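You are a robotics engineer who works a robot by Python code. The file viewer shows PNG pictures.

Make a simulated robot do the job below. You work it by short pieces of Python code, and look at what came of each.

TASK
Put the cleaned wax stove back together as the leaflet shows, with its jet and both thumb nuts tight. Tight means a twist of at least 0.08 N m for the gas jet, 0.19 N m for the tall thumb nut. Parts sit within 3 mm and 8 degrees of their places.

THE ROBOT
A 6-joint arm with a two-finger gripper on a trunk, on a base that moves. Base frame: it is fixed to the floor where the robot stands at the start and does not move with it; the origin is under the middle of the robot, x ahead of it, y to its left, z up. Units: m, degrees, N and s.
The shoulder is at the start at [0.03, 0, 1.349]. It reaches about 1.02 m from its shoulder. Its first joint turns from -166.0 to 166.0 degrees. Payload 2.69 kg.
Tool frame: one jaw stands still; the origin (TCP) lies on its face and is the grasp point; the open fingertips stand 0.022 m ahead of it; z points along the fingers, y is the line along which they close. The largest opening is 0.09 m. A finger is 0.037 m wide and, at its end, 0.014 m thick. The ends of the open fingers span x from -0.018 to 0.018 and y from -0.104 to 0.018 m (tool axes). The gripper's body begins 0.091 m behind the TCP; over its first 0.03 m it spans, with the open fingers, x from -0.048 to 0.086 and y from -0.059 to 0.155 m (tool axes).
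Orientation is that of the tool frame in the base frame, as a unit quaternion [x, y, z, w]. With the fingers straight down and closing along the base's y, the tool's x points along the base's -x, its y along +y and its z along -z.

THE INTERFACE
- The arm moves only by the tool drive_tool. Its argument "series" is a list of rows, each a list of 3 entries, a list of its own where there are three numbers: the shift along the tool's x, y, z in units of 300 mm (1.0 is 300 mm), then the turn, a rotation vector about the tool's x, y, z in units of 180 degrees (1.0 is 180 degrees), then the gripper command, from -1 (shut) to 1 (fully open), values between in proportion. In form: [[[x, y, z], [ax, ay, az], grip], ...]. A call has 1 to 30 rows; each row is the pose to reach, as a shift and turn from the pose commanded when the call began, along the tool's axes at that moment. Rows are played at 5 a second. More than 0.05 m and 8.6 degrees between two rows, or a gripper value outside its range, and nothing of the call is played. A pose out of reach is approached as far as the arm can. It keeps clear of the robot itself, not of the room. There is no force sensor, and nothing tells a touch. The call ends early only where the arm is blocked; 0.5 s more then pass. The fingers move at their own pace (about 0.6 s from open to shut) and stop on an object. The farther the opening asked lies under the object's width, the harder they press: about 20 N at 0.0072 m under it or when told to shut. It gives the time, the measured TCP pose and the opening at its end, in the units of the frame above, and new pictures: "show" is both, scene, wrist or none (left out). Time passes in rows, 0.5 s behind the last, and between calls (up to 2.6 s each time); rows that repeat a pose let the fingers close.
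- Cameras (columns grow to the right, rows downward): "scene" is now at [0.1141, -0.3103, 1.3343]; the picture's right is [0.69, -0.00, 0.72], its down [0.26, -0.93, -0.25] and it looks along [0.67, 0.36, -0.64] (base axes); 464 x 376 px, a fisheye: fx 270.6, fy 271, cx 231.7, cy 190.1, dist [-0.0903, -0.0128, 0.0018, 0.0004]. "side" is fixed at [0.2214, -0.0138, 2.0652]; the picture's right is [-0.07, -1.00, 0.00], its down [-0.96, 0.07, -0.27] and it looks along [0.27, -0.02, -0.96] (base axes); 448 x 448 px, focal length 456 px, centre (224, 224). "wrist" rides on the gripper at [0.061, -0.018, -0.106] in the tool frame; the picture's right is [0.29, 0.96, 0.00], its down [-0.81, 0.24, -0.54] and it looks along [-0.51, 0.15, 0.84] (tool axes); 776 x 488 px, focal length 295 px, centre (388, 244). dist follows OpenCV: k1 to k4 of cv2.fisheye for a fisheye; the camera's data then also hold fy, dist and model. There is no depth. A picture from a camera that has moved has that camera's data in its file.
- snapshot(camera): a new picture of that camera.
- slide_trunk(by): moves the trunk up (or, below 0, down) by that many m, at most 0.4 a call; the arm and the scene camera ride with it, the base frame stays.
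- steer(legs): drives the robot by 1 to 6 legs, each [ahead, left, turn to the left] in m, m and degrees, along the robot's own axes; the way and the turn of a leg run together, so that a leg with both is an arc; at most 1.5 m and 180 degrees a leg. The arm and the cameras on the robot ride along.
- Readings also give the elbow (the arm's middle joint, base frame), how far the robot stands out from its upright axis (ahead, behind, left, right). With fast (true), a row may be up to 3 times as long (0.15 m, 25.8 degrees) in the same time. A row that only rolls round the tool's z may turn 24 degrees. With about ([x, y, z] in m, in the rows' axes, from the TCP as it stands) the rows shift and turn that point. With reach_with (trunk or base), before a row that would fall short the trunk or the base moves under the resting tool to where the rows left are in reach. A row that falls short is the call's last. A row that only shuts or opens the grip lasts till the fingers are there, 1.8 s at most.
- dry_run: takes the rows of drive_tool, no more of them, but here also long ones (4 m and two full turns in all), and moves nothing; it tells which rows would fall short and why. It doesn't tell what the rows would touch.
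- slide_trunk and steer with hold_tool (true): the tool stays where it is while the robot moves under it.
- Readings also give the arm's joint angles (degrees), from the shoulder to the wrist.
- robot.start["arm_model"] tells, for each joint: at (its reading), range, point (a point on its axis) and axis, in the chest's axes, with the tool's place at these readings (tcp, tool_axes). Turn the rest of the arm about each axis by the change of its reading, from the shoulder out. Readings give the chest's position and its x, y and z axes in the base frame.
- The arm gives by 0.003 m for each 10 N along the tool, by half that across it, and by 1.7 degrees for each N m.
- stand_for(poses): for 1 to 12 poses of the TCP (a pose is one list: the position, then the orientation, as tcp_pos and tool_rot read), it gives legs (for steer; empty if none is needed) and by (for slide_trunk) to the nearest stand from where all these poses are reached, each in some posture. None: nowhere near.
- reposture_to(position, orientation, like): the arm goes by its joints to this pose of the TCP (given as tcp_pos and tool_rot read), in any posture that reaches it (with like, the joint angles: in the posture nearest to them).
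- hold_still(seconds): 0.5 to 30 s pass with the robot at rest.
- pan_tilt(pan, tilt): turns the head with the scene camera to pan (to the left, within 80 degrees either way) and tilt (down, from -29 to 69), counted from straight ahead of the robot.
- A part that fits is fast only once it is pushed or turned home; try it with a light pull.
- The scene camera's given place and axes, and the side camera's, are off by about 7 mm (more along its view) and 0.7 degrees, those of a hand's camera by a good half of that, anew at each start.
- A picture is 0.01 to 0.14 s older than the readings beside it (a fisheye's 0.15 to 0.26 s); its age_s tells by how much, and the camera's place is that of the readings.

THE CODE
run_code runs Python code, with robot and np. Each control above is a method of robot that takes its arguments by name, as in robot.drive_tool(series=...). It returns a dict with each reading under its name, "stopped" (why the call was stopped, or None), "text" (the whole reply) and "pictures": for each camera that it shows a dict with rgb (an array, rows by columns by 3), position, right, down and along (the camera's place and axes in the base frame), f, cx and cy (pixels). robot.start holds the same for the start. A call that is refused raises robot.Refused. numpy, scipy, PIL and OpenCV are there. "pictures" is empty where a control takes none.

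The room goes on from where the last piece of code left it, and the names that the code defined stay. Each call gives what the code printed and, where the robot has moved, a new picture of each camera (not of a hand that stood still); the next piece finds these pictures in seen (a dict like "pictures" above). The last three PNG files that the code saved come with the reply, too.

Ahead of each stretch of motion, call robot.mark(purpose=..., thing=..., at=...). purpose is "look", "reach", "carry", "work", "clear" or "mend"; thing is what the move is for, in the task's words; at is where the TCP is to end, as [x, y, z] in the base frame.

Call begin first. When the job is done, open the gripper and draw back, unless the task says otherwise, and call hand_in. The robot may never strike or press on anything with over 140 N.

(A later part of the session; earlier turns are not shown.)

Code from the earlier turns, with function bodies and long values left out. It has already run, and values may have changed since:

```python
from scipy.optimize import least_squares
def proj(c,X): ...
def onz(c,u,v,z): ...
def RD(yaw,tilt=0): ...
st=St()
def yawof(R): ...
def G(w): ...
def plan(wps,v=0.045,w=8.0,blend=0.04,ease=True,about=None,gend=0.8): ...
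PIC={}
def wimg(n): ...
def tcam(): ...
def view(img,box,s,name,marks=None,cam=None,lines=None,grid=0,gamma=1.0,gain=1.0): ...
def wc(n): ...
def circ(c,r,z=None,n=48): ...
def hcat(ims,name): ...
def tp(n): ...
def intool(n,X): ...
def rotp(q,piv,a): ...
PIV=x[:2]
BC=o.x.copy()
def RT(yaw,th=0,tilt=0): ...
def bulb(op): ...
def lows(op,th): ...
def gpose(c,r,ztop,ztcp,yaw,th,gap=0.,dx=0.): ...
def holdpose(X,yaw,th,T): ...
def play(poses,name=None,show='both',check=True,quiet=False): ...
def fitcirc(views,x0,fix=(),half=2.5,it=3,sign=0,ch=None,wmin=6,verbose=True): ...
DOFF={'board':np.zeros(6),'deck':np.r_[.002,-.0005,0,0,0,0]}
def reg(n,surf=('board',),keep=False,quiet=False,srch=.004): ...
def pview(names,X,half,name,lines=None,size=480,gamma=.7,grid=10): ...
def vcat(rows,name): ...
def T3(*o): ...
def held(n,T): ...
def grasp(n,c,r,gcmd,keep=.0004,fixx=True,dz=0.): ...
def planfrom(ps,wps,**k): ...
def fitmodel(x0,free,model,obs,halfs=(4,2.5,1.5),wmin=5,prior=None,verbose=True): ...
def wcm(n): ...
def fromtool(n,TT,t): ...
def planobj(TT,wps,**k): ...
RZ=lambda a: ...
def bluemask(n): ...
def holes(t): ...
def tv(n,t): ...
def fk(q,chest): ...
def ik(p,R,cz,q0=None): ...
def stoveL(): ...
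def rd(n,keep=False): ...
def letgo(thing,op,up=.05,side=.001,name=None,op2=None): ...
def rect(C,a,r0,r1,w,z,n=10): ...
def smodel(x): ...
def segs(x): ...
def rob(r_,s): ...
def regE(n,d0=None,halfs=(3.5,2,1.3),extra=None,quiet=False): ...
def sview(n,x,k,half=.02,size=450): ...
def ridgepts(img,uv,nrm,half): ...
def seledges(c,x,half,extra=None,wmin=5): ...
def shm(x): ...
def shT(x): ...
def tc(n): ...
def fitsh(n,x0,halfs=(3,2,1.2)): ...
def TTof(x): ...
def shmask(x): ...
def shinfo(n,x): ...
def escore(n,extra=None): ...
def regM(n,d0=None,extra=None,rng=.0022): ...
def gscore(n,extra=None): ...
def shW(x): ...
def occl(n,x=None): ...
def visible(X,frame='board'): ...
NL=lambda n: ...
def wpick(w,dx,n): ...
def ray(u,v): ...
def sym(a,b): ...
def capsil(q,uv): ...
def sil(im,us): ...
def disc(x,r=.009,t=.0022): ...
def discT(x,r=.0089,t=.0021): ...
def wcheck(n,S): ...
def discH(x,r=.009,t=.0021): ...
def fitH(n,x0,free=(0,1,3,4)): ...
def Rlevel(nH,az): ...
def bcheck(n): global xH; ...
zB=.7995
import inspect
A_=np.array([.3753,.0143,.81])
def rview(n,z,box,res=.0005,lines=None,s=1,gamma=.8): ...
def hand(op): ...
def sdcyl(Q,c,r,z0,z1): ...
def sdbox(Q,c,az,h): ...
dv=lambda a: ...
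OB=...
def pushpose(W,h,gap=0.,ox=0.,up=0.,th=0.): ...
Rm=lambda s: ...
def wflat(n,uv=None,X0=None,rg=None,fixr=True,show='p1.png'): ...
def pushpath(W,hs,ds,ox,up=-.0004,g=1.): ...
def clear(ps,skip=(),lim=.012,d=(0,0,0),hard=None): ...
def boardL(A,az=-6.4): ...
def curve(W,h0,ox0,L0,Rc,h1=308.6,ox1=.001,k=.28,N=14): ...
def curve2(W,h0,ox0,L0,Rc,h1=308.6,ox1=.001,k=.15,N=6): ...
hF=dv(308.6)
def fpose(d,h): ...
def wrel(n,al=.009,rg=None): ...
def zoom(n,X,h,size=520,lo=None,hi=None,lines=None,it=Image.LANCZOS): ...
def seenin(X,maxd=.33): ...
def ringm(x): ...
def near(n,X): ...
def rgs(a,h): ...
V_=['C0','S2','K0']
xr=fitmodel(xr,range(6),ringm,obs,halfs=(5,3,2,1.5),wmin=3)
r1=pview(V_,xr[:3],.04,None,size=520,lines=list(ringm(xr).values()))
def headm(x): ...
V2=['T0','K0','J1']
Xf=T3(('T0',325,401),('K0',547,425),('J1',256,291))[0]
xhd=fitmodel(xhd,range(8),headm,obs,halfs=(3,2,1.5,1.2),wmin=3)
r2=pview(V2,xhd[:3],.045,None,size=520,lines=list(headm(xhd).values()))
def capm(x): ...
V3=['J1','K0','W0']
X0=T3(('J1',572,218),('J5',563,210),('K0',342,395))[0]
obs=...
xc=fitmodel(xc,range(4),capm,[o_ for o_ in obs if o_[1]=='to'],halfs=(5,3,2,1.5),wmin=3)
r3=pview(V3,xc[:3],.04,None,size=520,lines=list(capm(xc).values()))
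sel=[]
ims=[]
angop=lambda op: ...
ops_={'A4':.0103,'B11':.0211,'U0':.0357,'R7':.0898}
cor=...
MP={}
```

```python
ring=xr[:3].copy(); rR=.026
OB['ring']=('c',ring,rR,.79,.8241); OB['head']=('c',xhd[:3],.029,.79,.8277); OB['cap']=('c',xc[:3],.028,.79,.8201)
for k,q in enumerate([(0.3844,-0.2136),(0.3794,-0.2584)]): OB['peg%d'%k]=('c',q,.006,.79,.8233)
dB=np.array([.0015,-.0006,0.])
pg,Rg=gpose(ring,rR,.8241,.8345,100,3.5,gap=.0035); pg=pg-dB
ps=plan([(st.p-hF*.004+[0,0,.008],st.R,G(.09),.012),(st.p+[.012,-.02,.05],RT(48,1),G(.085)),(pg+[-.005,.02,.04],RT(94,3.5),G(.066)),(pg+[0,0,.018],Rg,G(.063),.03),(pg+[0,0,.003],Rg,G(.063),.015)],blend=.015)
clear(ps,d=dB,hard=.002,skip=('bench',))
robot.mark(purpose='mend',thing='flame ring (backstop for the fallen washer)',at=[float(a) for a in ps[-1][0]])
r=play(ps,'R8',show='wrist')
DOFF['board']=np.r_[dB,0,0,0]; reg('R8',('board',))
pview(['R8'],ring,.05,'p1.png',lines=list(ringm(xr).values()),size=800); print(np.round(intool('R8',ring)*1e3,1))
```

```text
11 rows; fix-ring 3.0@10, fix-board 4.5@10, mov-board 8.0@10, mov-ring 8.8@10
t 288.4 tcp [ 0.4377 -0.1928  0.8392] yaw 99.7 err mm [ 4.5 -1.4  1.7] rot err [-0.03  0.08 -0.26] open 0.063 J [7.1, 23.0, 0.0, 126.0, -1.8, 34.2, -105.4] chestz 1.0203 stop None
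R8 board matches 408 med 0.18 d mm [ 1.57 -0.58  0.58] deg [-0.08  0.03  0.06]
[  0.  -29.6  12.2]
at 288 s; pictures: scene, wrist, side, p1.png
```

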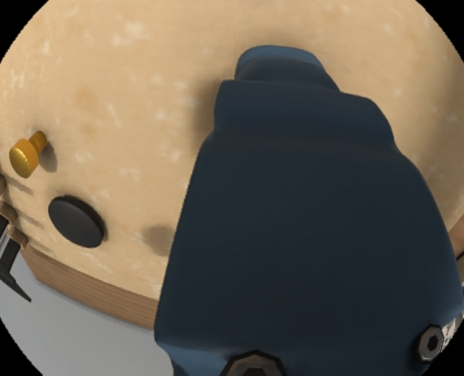

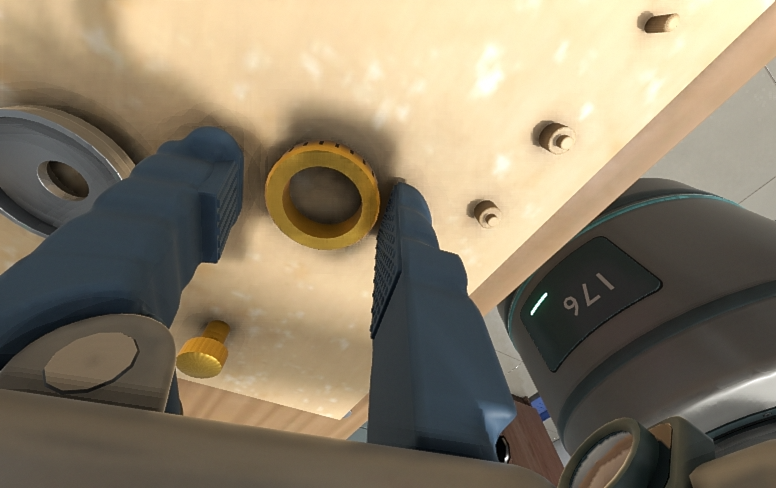

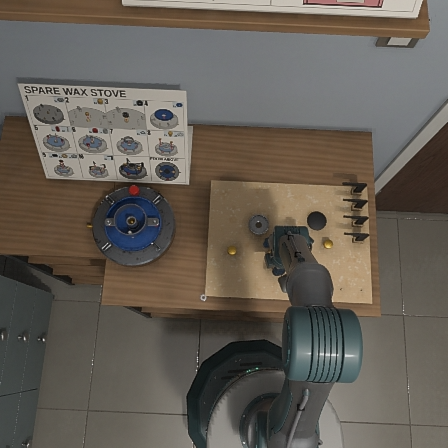

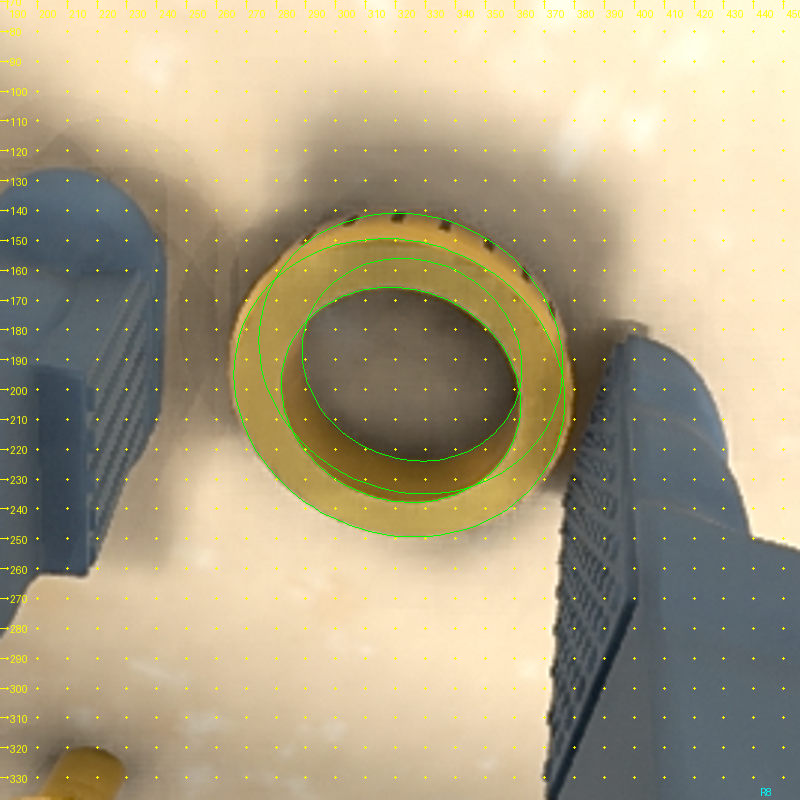

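```python
ps,Tr=grasp('R8',ring,rR,.0465,keep=.0006,dz=-.0043)
robot.mark(purpose='mend',thing='flame ring (backstop for the fallen washer)',at=[float(a) for a in ps[-1][0]])
r=play(ps,'R9',show='wrist'); reg('R9',('board',))
pview(['R9'],ring,.05,'p1.png',lines=list(ringm(xr).values()),size=700); print(np.round(intool('R9',ring)*1e3,1), tp('R9')[0])
```

```text
gap 3.7 T [ -0.  -25.7   8.1]
t 289.4 tcp [ 0.4402 -0.1914  0.8343] yaw 100.0 err mm [ 4.  -0.5  1.1] rot err [-0.04  0.24 -0.02] open 0.05 J [7.0, 23.9, 0.0, 125.6, -1.8, 33.8, -105.3] chestz 1.0202 stop None
R9 board matches 397 med 0.18 d mm [ 1.41 -0.02  0.17] deg [-0.04  0.15  0.11]
[  0.6 -26.3   7.6] [ 0.4376 -0.1909  0.8334]
at 289 s; pictures: scene, wrist, side, p1.png
```

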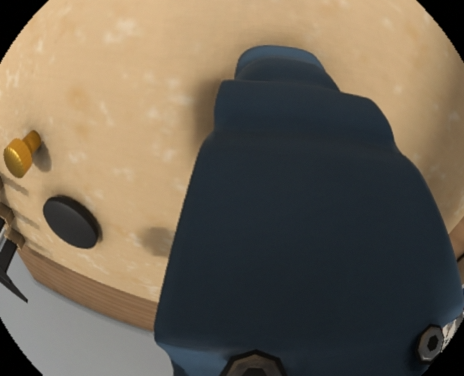

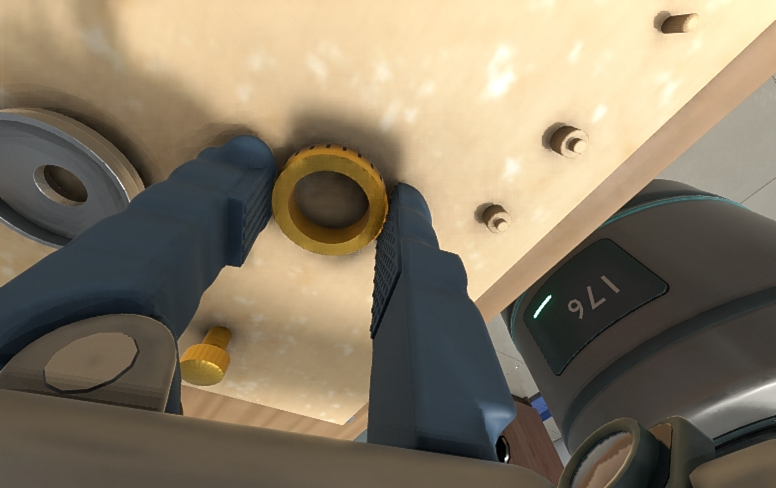

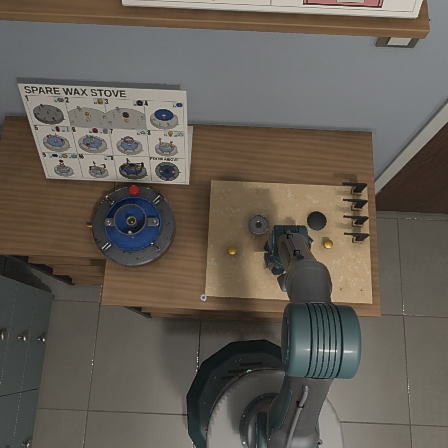

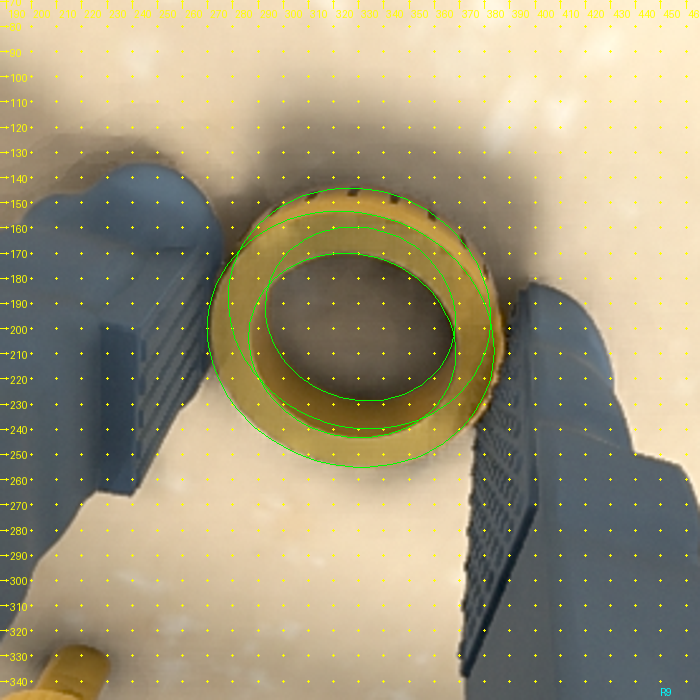

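```python
Tr=np.array([.0006,-.0259,.0076]); rB=np.array([.401,.1035,zB+.0141])
pe,Re=holdpose(rB+[0,0,.0004],138,3.5,Tr); pe=pe-dB
ps=plan([(st.p+[0,0,.022],st.R,None,.015),(np.array([.415,-.08,.868]),RT(113,3.5),None),(pe+[0,-.01,.035],RT(135,3.5),None),(pe+[0,0,.008],Re,None,.022),(pe,Re,None,.007)],blend=.015)
clear(ps,d=dB,skip=('ring',))
robot.mark(purpose='mend',thing='flame ring (backstop for the fallen washer)',at=[float(a) for a in pe])
r=play(ps,'R10',show='wrist'); reg('R10',('board',))
X=held('R10',Tr); print(X); x_=xr.copy(); x_[:3]=X; x_[5]=X[2]-.0139
pview(['R10'],X,.05,'p1.png',lines=list(ringm(x_).values()),size=700)
```

```text
12 rows; fix-bench 0.6@11, mov-bench 1.4@11, mov-n1 7.3@3, fix-board 7.8@0, mov-board 8.5@0
t 292.8 tcp [0.3866 0.0826 0.8227] yaw 137.7 err mm [ 4.5 -3.  -0.5] rot err [-0.1  -0.09 -0.34] open 0.05 J [-32.4, 25.7, 0.0, 124.8, -2.0, 32.7, -103.4] chestz 1.021 stop None
R10 board matches 11 med 0.16 d mm [ 1.06 -0.97  1.24] deg [-0.03 -0.04  0.05]
[0.4006 0.1031 0.8152]
at 293 s; pictures: scene, wrist, side, p1.png
```

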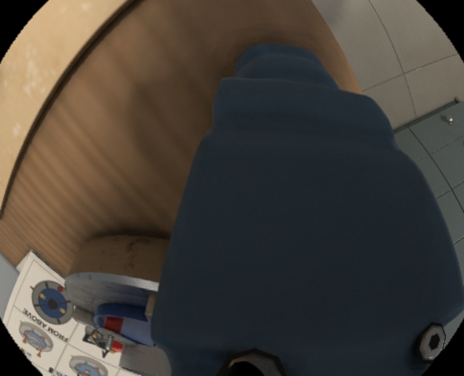

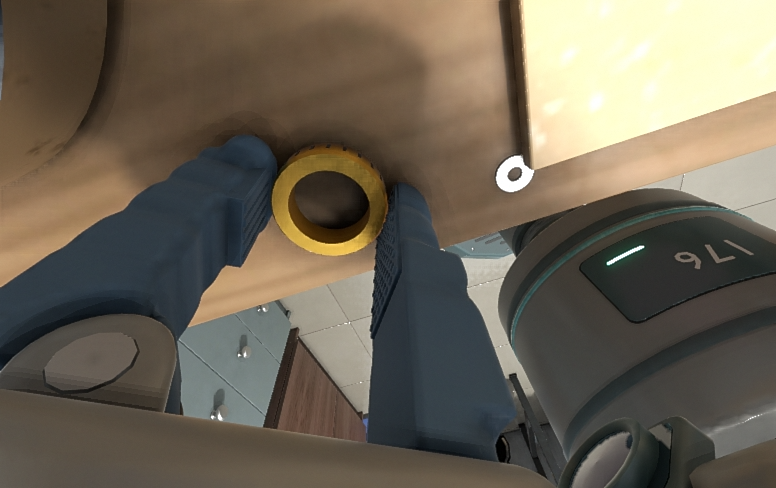

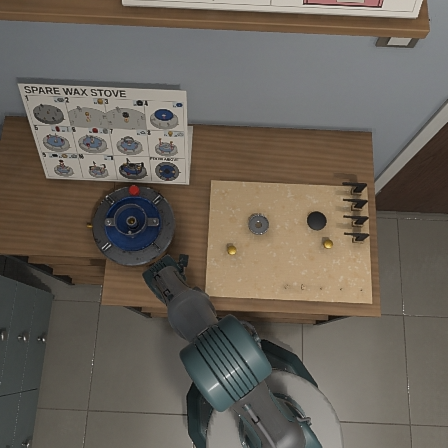

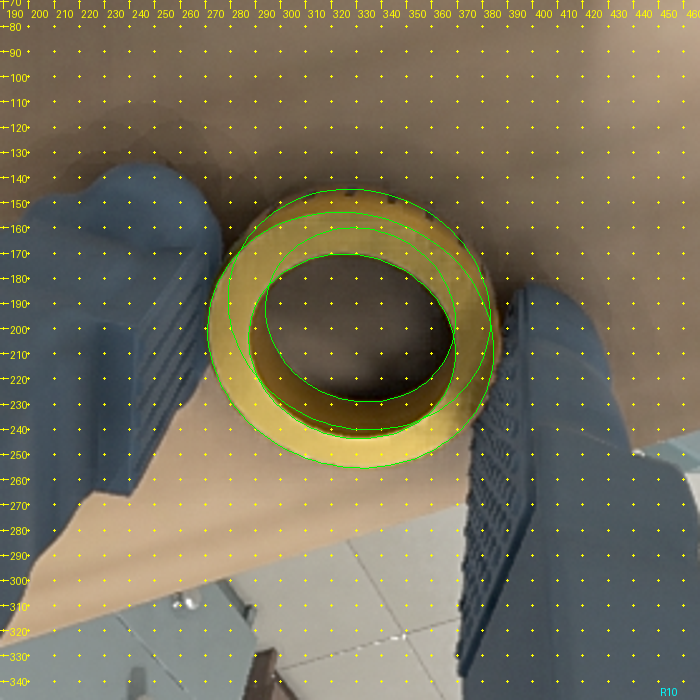

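```python
OB['ring']=('c',rB,rR,.79,rB[2]); OB['board']=('b',A_+dv(-6.4)*.1692+dv(-96.4)*.2298-[0,0,.01],-6.4,np.array([.17,.23,.01]))
W7c=np.array([.3720,.0185,zB+.0021]); dB=np.array([.0014,-.0006,0.])
ph,Rh=pushpose(W7c,58.6,.003,.0129,.012); ph=ph-dB
s_=RD(138).apply([0,.0015,0])
ps=[(st.p+s_*.4,st.R,G(.062)),(st.p+s_+[0,0,.002],st.R,G(.066))]
ps=planfrom(ps,[(st.p+s_*2+[0,0,.026],RT(140,2),G(.08),.014),(ph+[0,.004,.014],RT(147.5,0),1.,.03),(ph,Rh,1.,.012)],blend=.008)
clear(ps,d=dB,skip=('bench',))
robot.mark(purpose='mend',thing='washer',at=[float(a) for a in ph])
r=play(ps,'R11',show='wrist'); DOFF['board']=np.r_[dB,0,0,0]; reg('R11',('board',))
W_=wrel('R11',.0054,(100,330))
```

```text
9 rows; fix-ring -0.3@0, fix-board 5.0@8, mov-ring 8.3@0
t 295.3 tcp [0.3557 0.0131 0.8346] yaw 148.2 err mm [ 2.9 -1.6  0.1] rot err [-0.22  0.06 -0.4 ] open 0.0881 J [-25.0, 17.7, 0.0, 136.8, -0.4, 25.7, -122.9] chestz 1.0211 stop None
R11 board matches 63 med 0.33 d mm [ 0.24 -1.09  1.13] deg [ 0.11 -0.07 -0.18]
circle [372.45  19.14 801.6    3.5 ] n 72 med 0.05
circle [372.43  19.15 801.6    8.95] n 46 med 0.10
along 5.6 lateral 0.8 washer in tool [ 13.6 -14.8  34.1] corner [ 18.6 -12.2  25.7]
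at 295 s; pictures: scene, wrist, side, p1.png
```

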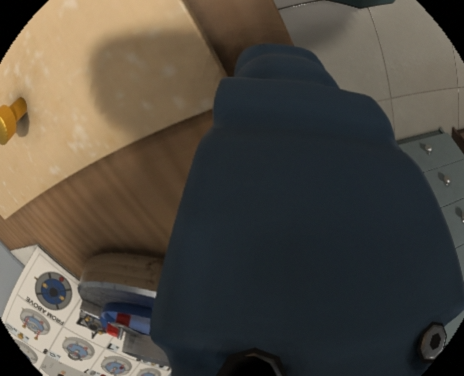

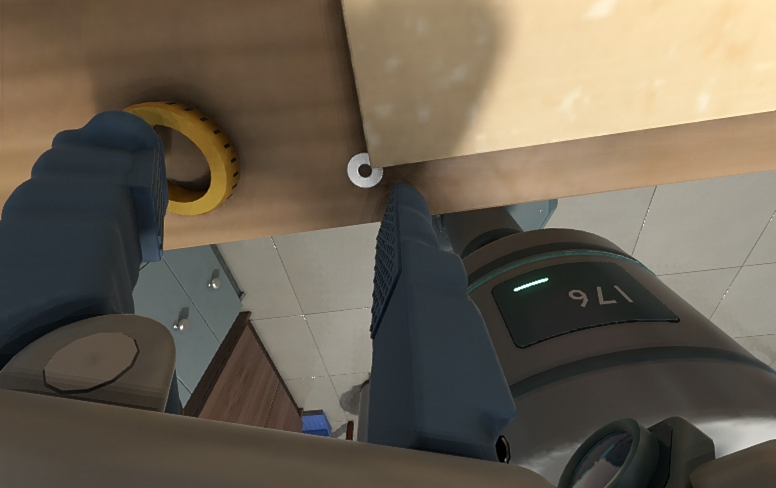

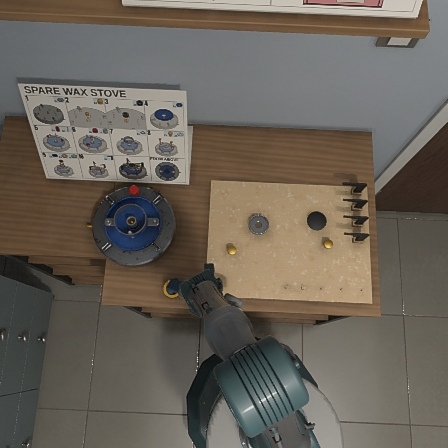

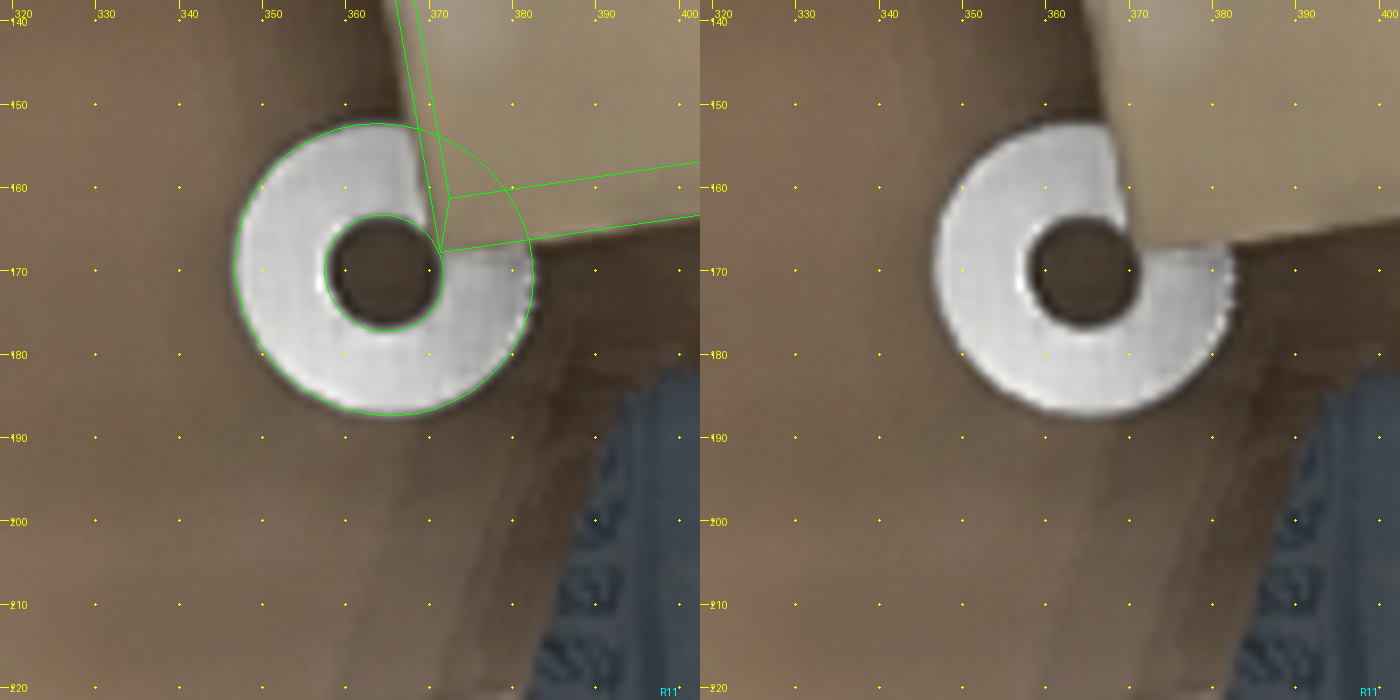

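```python
p0=st.p.copy(); R_=st.R; hx=R_.apply([1,0,0]); hh=-R_.apply([0,1,0]); Yb=dv(83.6)
zc=.8219
def at(v,z): q=p0+v; q[2]=z; return (q,R_,1.)
v0=hx*.0008+hh*.0015
v1=v0+Yb*.0043
ps=[at(v0*.6,.829),at(v0,.8235),at(v0+Yb*.001,zc),at(v1,zc),at(v1+Yb*.004,zc),at(v1+Yb*.0076,zc),at(v1+Yb*.0076+hh*.005,zc),at(v1+Yb*.0076+hh*.010,zc)]
clear(ps,d=PIC['R11']['d'][:3]*[1,1,0],skip=('bench',),hard=.0015)
robot.mark(purpose='mend',thing='washer',at=[float(a) for a in ps[-1][0]])
r=play(ps,'R12',show='wrist'); DOFF['board']=np.r_[PIC['R11']['d'][:2],0,0,0,0]; reg('R12',('board',))
W_,T_=wflat('R12',X0=held('R12',[.016,-.0094,.020]))
e=W_-A_; print('X %.1f Y %.1f'%(e@dv(-6.4)*1e3,e@Yb*1e3))
```

```text
8 rows; fix-board 3.6@7, mov-ring 5.1@2
t 297.4 tcp [0.3647 0.0342 0.8223] yaw 148.2 err mm [ 3.9 -1.7  0.4] rot err [-0.22  0.06 -0.4 ] open 0.0881 J [-27.4, 21.0, 0.0, 134.2, -0.5, 24.9, -120.4] chestz 1.0211 stop None
R12 board matches 52 med 0.60 d mm [ 1.06 -0.75  0.73] deg [-0.14 -0.12 -0.17]
circle [381.81  33.51 801.6    9.  ] n 72 med 0.09
washer [0.3818 0.0335 0.8016] in tool [17.8 -9.  21.1]
X 4.3 Y 19.8
at 297 s; pictures: scene, wrist, side, p1.png
```

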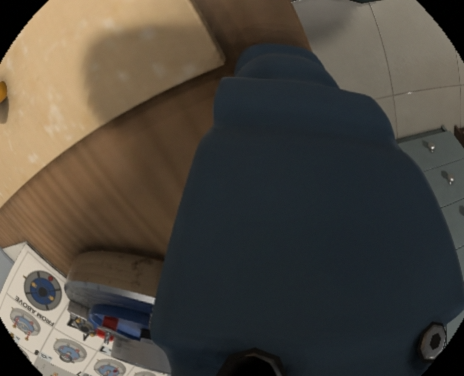

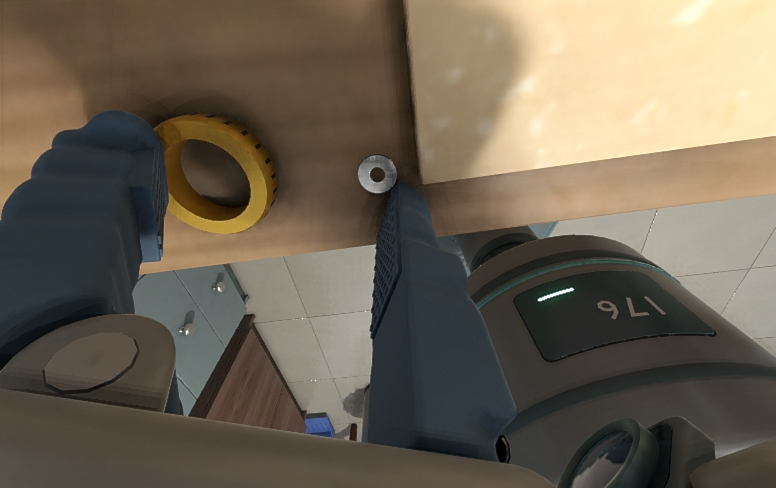

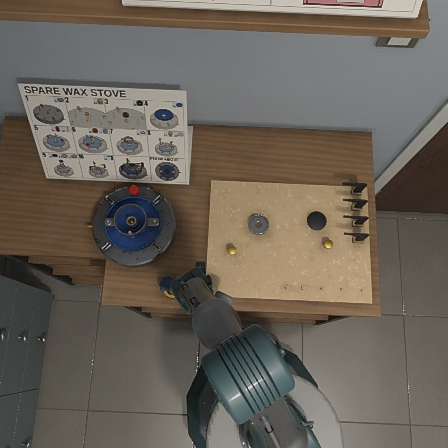

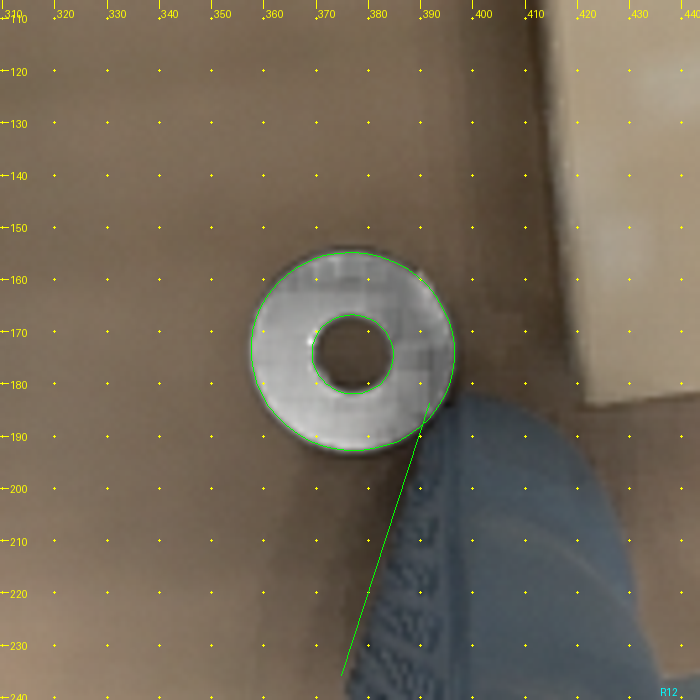

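```python
def fitring(n,X0,show=None,far=80):
    c=wcm(n); x=xr.copy(); x[:3]=X0; x[5]=X0[2]-.0139; a=near(n,x[:3])
    x=fitmodel(x,(0,1),ringm,[(c,'ti',None,0),(c,'bi',rgs(a+180,40),0)],halfs=(4,2.5,1.5),wmin=3)
    if show: pview([n],x[:3],.05,show,lines=list(ringm(x).values()),size=700)
    return x[:3]
rB=fitring('R12',rB); print(rB)
dW=np.r_[PIC['R12']['d'][:2],0.]
# simulated push: list of (heading, advance, washer's x on the pad)
def simpush(W,h0,ox0,steps,k=.2):
    W=np.array(W,float); out=[]
    for h,s,ox in steps:
        dh=np.radians(h-h0); hm=(h+h0)/2; t=k/(1-k)*(.009*dh-(ox-ox0))
        W=W+dv(hm)*s+dv(hm-90)*t; h0,ox0=h,ox; out.append((W.copy(),h,ox))
    return out
def mk(hf,L_):
    st_=[(58.6,.003,.0165),(58.6,.004,.0158),(58.6,.004,.0135),(60,.004,.0105),(63,.004,.0075)]
    hs=np.linspace(63,hf,4)[1:]; st_+=[(h,L_/4,ox) for h,ox in zip(hs,(.005,.003,.002))]+[(hf,L_/4,.002)]
    return simpush(W_+hx*.001,58.6,.0178,st_)
o=least_squares(lambda q:(mk(q[0]*1e3,q[1])[-1][0]+dv(q[0]*1e3)*.0395-rB)[:2],[.084,.015],x_scale=.001); print(o.x)
cv_=mk(o.x[0]*1e3,o.x[1]); ps=[]
for W,h,ox in cv_:
    p,R=pushpose(W,h,-.0006,ox+(.001 if ox>.012 else 0),-.0006); ps.append((p-dW,R,1.))
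print(np.round((ps[0][0]-st.p)@np.c_[hx,hh,[0,0,1]]*1e3,1))
OB['ring']=('c',rB,rR,.79,rB[2]); clear(ps,d=dW,skip=('bench',),hard=.001)
robot.mark(purpose='mend',thing='washer',at=[float(a) for a in ps[-1][0]])
r=play(ps,'R13',show='wrist'); PIC['R13']['d']=np.r_[dW,0,0,0]
W_,T_=wflat('R13',X0=cv_[-1][0]); rB2=fitring('R13',rB); print('ring in tool',np.round(intool('R13',rB2)*1e3,1))
```

```text
fit n 97 med 0.23
[0.4006 0.1034 0.8136]
[0.0893 0.017 ]
[1.7 2.5 0. ]
9 rows; fix-board 2.6@0, mov-ring 5.1@0
Traceback (most recent call last):
  File "code199", line 26, in <module>
    r=play(ps,'R13',show='wrist'); PIC['R13']['d']=np.r_[dW,0,0,0]
  File "code42", line 19, in play
    r=robot.drive_tool(series=rows,**({'show':show} if last and show else {}))
Refused: row 6 steps farther than a row can; nothing moved
at 297 s; pictures: scene, wrist, side
```

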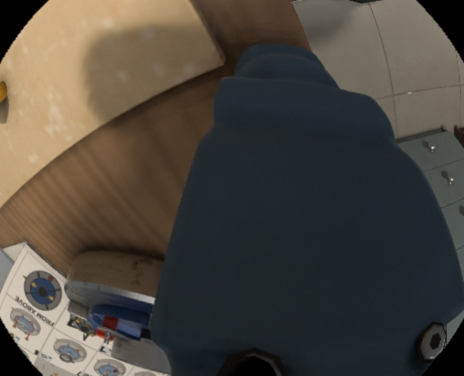

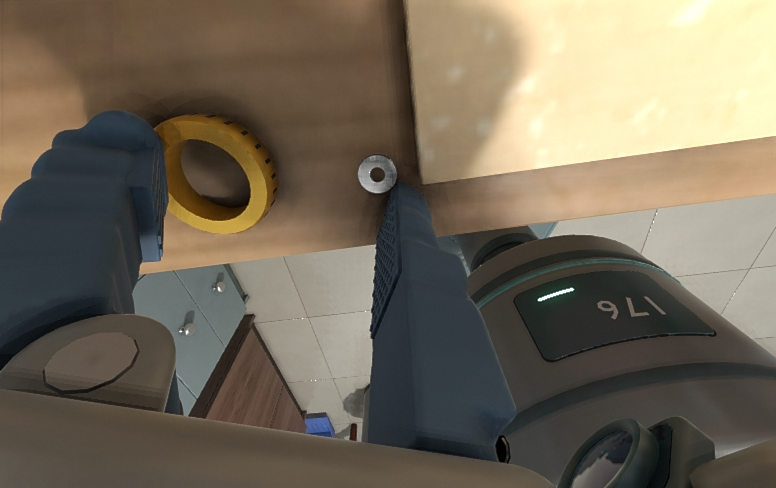

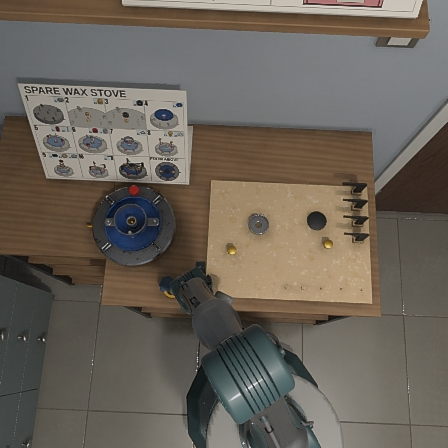

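```python
def mk(hf,L_):
    st_=[(58.6,.003,.0165),(58.6,.004,.0158),(58.6,.004,.0135),(62,.004,.0105),(68,.004,.0075)]
    hs=np.linspace(68,hf,4)[1:]; st_+=[(h,L_/4,ox) for h,ox in zip(hs,(.005,.003,.002))]+[(hf,L_/4,.002)]
    return simpush(W_+hx*.001,58.6,.0178,st_)
o=least_squares(lambda q:(mk(q[0]*1e3,q[1])[-1][0]+dv(q[0]*1e3)*.0395-rB)[:2],[.084,.015],x_scale=.001); print(o.x)
cv_=mk(o.x[0]*1e3,o.x[1]); ps=[]
for W,h,ox in cv_:
    p,R=pushpose(W,h,-.0006,ox+(.001 if ox>.012 else 0),-.0006); ps.append((p-dW,R,1.))
clear(ps,d=dW,skip=('bench',),hard=.001)
robot.mark(purpose='mend',thing='washer',at=[float(a) for a in ps[-1][0]])
r=play(ps,'R13',show='wrist'); PIC['R13']['d']=np.r_[dW,0,0,0]
W_,T_=wflat('R13',X0=cv_[-1][0]); rB2=fitring('R13',rB); print('ring in tool',np.round(intool('R13',rB2)*1e3,1))
```

```text
[0.0883 0.0167]
9 rows; fix-board 2.6@0, mov-ring 5.1@0
t 299.7 tcp [0.3991 0.0558 0.8217] yaw 178.4 err mm [ 3.   0.5 -0.2] rot err [-0.34  0.12  0.11] open 0.0881 J [-27.6, 24.5, 0.0, 127.5, -0.6, 28.1, -150.1] chestz 1.021 stop None
circle [400.64  63.32 801.6    9.  ] n 36 med 0.37
washer [0.4006 0.0633 0.8016] in tool [ 3.2 -8.9 20.3]
fit n 122 med 0.10
ring in tool [  1.9 -47.5   8.3]
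at 300 s; pictures: scene, wrist, side, p1.png
```

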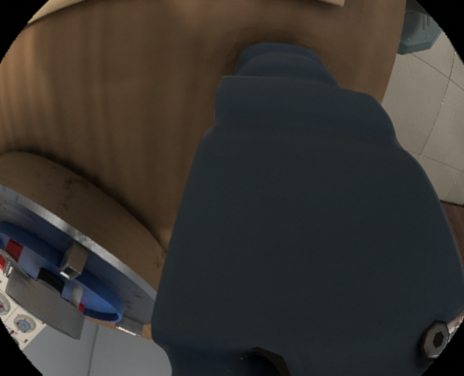

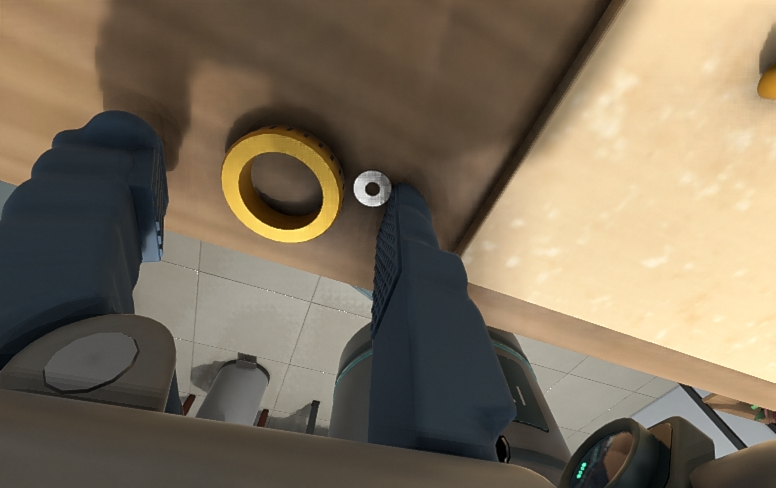

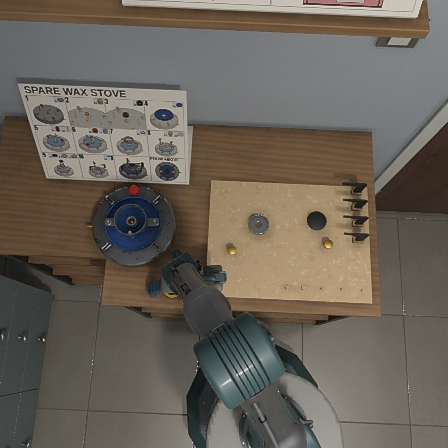

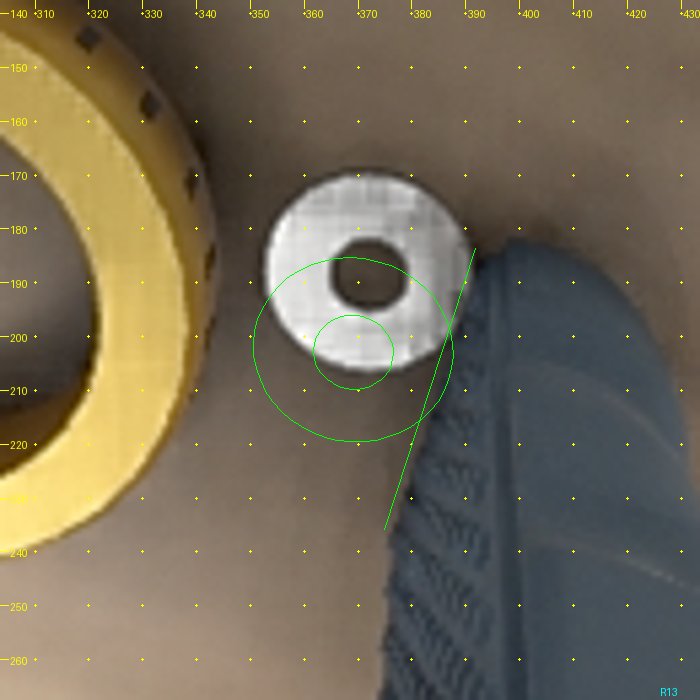

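```python
W_,T_=wflat('R13',uv=(372,188),show=None); hF_=np.degrees(np.arctan2(*(rB2-W_)[[1,0]])); print(hF_,np.hypot(*(rB2-W_)[:2]))
h0=yawof(st.R)-90; ps=[]
for h,gap,ox,up in ((h0,.0012,T_[0],0),(h0+(hF_-h0)/2,.0016,T_[0]*.55,.0005),(hF_,.0016,.001,0),(hF_,-.0006,.001,-.0006),(hF_,-.0026,.001,-.0007)):
    p,R=pushpose(W_,h,gap,ox,up); ps.append((p-dW,R,1.))
clear(ps,d=dW,skip=('bench',),hard=.001); print(ik(ps[-1][0],ps[-1][1],1.02,[-27,24,0,127,0,28,-160]))
robot.mark(purpose='mend',thing='washer',at=[float(a) for a in ps[-1][0]])
r=play(ps,'R14',show='wrist'); PIC['R14']['d']=np.r_[dW,0,0,0]
W_,T_=wflat('R14',X0=held('R14',[.001,-.0094,.0203])); rB2=fitring('R14',rB2); print('ring in tool',np.round(intool('R14',rB2)*1e3,1))
```

```text
circle [408.13  63.68 801.6    9.  ] n 72 med 0.19
washer [0.4081 0.0637 0.8016] in tool [10.7 -9.4 20.3]
101.24167283799707 0.039097285894941984
5 rows;
(array([ -27.,   26.,    0.,  126.,    0.,   29., -164.]), 0.0)
t 301.2 tcp [0.4119 0.0561 0.8214] yaw -168.9 err mm [ 4.4 -0.9 -0.4] rot err [-0.24  0.09 -0.11] open 0.0881 J [-26.9, 25.4, 0.0, 125.5, -0.4, 29.2, -163.9] chestz 1.021 stop None
circle [407.21  65.8  801.6    9.  ] n 72 med 0.21
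washer [0.4072 0.0658 0.8016] in tool [ 0.5 -9.7 20.2]
fit n 122 med 0.24
ring in tool [  0.3 -47.9   8.2]
at 301 s; pictures: scene, wrist, side, p1.png
```

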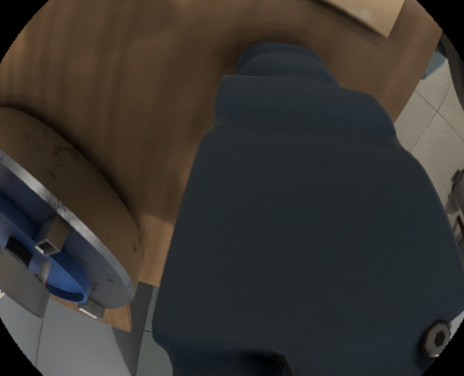

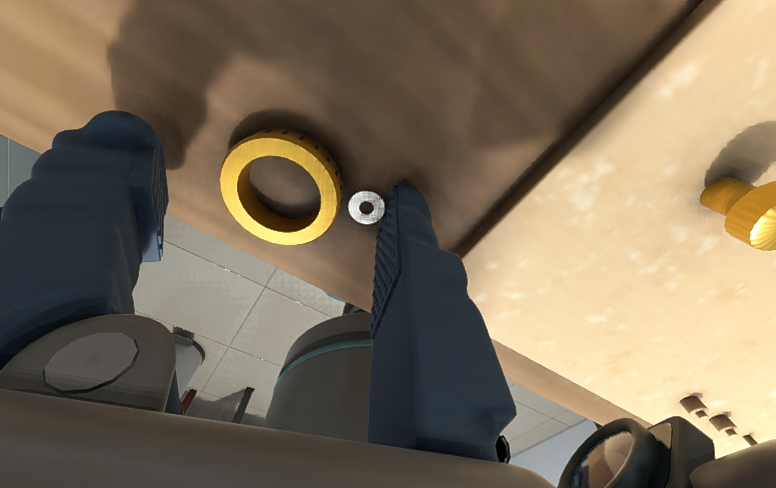

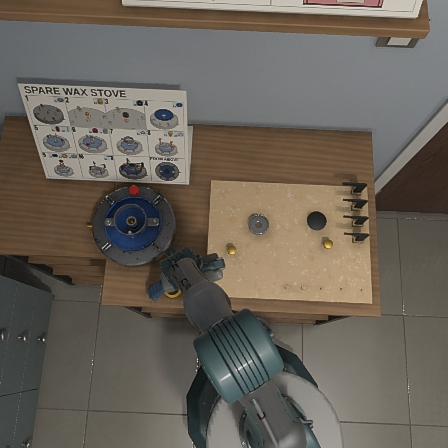

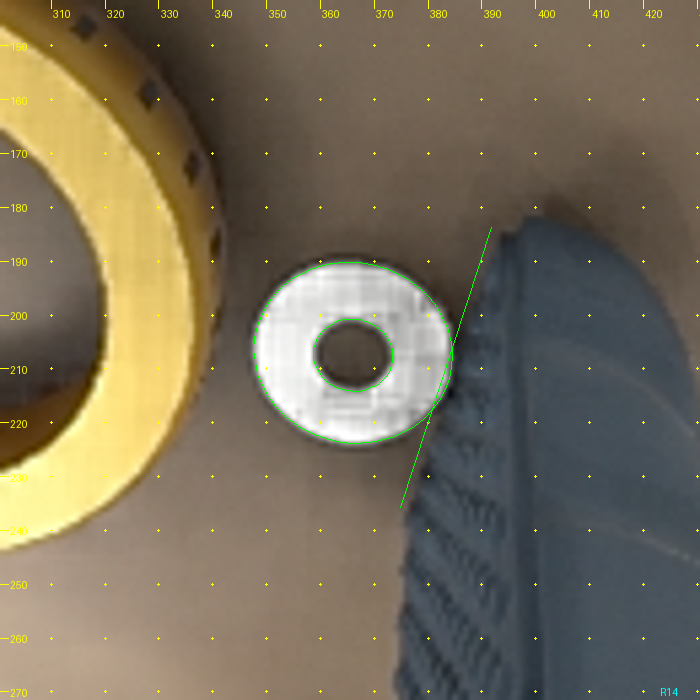

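```python
pF0=st.p.copy(); RF=st.R; hF=-RF.apply([0,1,0])
fp=lambda a,h:(pF0+hF*a*1e-3+[0,0,h*1e-3],RF,1.)
ps=[fp(*s) for s in ((2.8,0),(5.2,0.1),(7,1.6),(9,4),(11,7),(13.3,9.8),(15.8,12))]
robot.mark(purpose='mend',thing='washer',at=[float(a) for a in ps[-1][0]])
r=play(ps,'R15',show='wrist'); PIC['R15']['d']=np.r_[dW,0,0,0]
rB3=fitring('R15',rB2+hF*.008); print('ring in tool',np.round(intool('R15',rB3)*1e3,1))
pview(['R15'],held('R15',[0,-.008,.026]),.025,'p1.png',size=800)
```

```text
t 302.9 tcp [0.4084 0.0729 0.8355] yaw -168.9 err mm [4.  0.4 1.7] rot err [-0.24  0.09 -0.11] open 0.0881 J [-29.1, 24.3, 0.0, 124.5, -0.4, 31.3, -161.6] chestz 1.0211 stop None
fit n 120 med 0.15
ring in tool [  0.5 -36.4  20.2]
at 303 s; pictures: scene, wrist, side, p1.png
```

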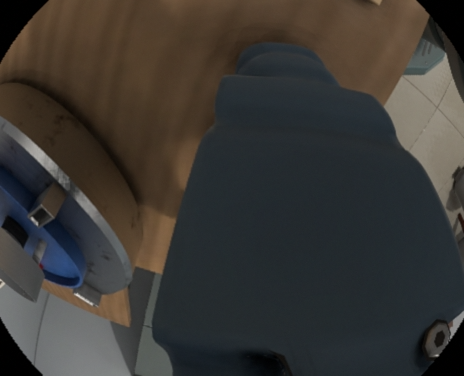

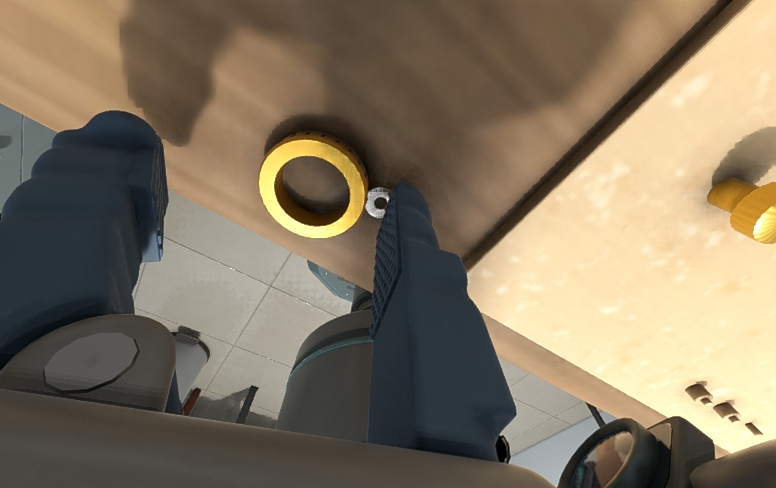

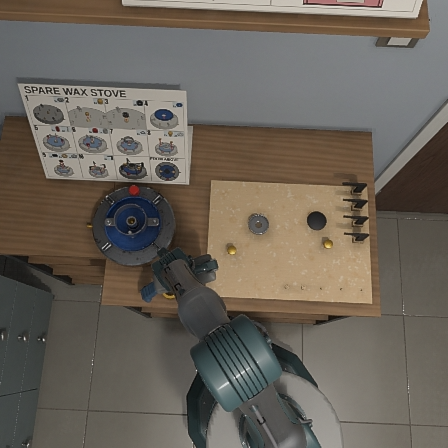

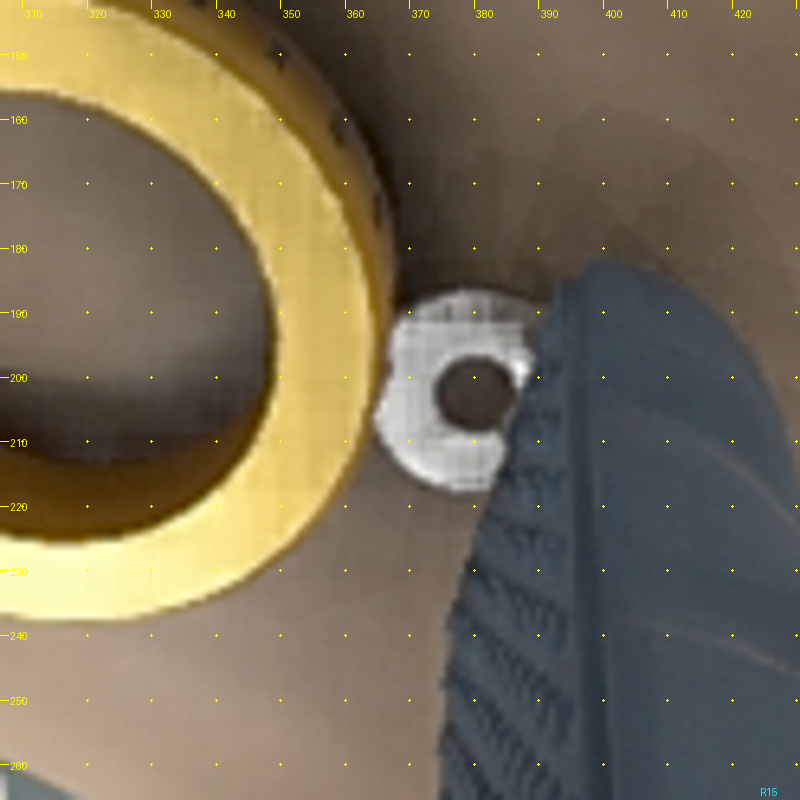

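```python
c=wc('R15'); X0=onz(c,380.3,202.5,zB+.0021); x=fitcirc([(c,None)],[X0[0],X0[1],zB+.0021,.0035],fix=(2,3),half=1.5,sign=1,wmin=3); W_=x[:3]
print(np.round(intool('R15',W_)*1e3,1),np.hypot(*(rB3-W_)[:2]))
hF_=yawof(st.R)+270
dF=dW+hF*.0007
P_=lambda gap,up,g,th=1.5:(pushpose(W_,hF_,gap,.0005,up,th)[0]-dF,pushpose(W_,hF_,gap,.0005,up,th)[1],g)
ps=[P_(0.,.008,G(.085)),P_(.002,.003,G(.08)),P_(.0015,-.0003,G(.078)),P_(-.0008,-.0008,G(.076)),P_(-.0008,-.0008,G(.0655)),P_(-.0008,-.0008,G(.0655))]
print([np.round(p[0],4) for p in ps])
robot.mark(purpose='mend',thing='washer',at=[float(a) for a in ps[-1][0]])
r=play(ps,'R16',show='wrist'); PIC['R16']['d']=np.r_[dW,0,0,0]
W_,T_=wflat('R16',X0=held('R16',[.0005,-.0094,.0203]),show=None); rB2=fitring('R16',rB3); print('ring in tool',np.round(intool('R16',rB2)*1e3,1))
pview(['R16'],held('R16',[0,-.035,.02]),.045,'p1.png',size=800)
```

```text
circle [404.72  74.15 801.6    3.5 ] n 72 med 0.10
[-0.3 -2.5 32.2] 0.03384989990810235
[array([0.4051, 0.0649, 0.8305]), array([0.4055, 0.0629, 0.8255]), array([0.4054, 0.0634, 0.8222]), array([0.405 , 0.0657, 0.8217]), array([0.405 , 0.0657, 0.8217]), array([0.405 , 0.0657, 0.8217])]
t 304.5 tcp [0.409  0.0648 0.8232] yaw -168.8 err mm [ 4.  -0.9  1.5] rot err [-0.    0.03  0.01] open 0.0663 J [-29.0, 25.7, 0.0, 125.1, -3.1, 29.7, -159.4] chestz 1.021 stop None
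circle [404.55  73.63 801.6    9.  ] n 72 med 0.23
washer [0.4045 0.0736 0.8016] in tool [ 0.2 -9.3 19.9]
fit n 121 med 0.23
ring in tool [  0.9 -42.3   7. ]
at 305 s; pictures: scene, wrist, side, p1.png
```

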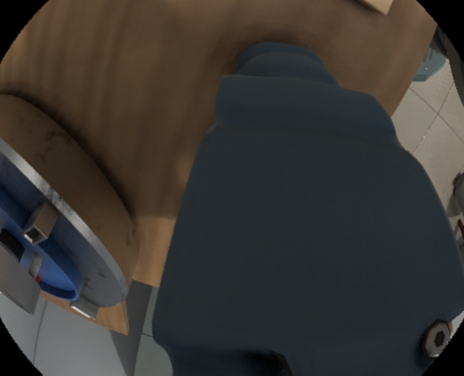

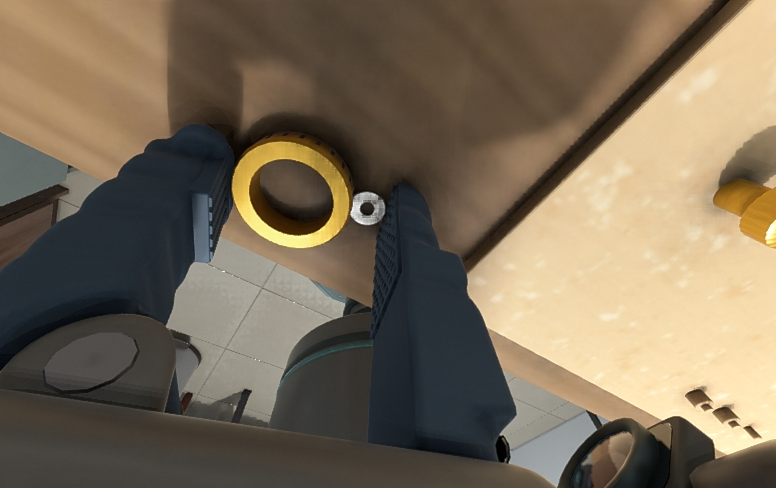

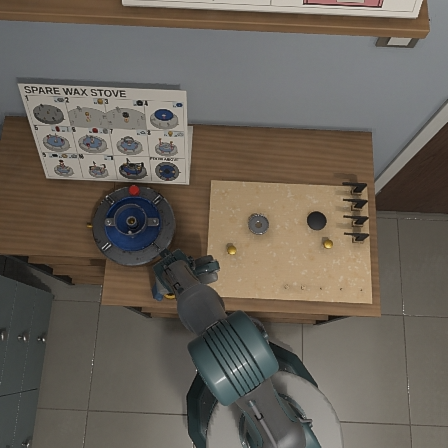

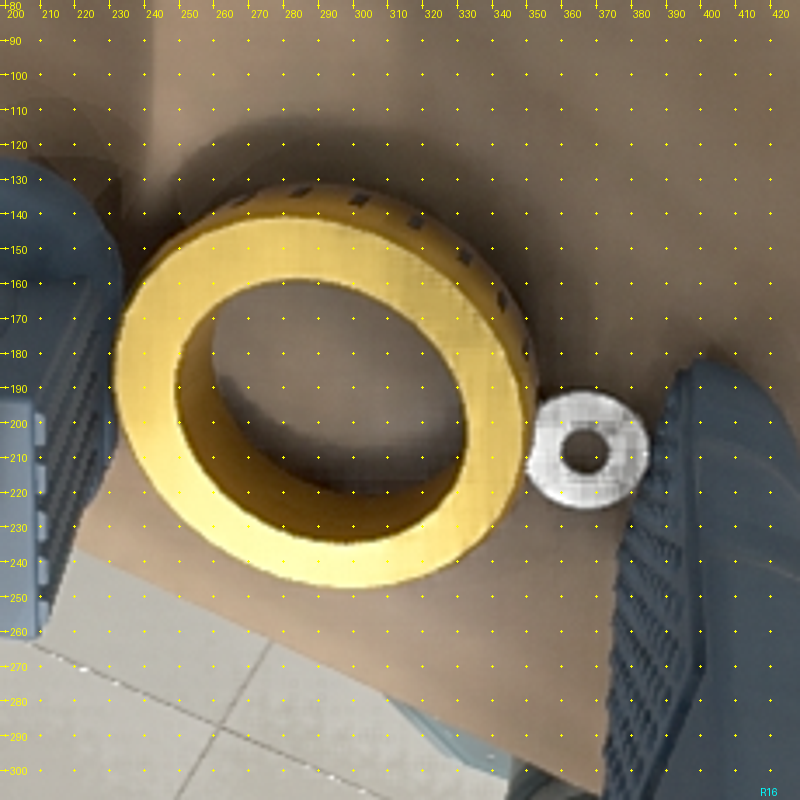

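```python
Cb=bulb(.0663); pc=st.p+st.R.apply(Cb); yw=yawof(st.R); p00=st.p.copy()
def about(th,g,dz=0.):
    R=RT(yw,th); return (pc+[0,0,dz]-R.apply(Cb),R,g)
ps=[about(3.3,st.g,-.0003),about(5.3,G(.0624),-.001),about(7.2,G(.0624),-.0015),about(8.8,G(.0624),-.0015)]
for p,R,g in ps: print(np.round((p+R.apply([0,0,.022])-(p00+st.R.apply([0,0,.022])))*1e3,1))
robot.mark(purpose='mend',thing='washer',at=[float(a) for a in ps[-1][0]])
r=play(ps,'R17',show='wrist'); PIC['R17']['d']=np.r_[dW,0,0,0]
pview(['R17'],held('R17',[0,-.03,.02]),.04,'p1.png',size=900)
```

```text
[ 0.1 -0.4  2.2]
[ 0.2 -0.8  4.3]
[ 0.2 -1.1  6.5]
[ 0.2 -1.2  8.7]
t 305.7 tcp [0.4084 0.0678 0.8298] yaw -168.8 err mm [ 3.7  0.6 -0.4] rot err [-0.21  0.15 -0.09] open 0.0631 J [-32.9, 26.1, 0.0, 122.9, -14.6, 35.2, -145.9] chestz 1.021 stop None
at 306 s; pictures: scene, wrist, side, p1.png
```

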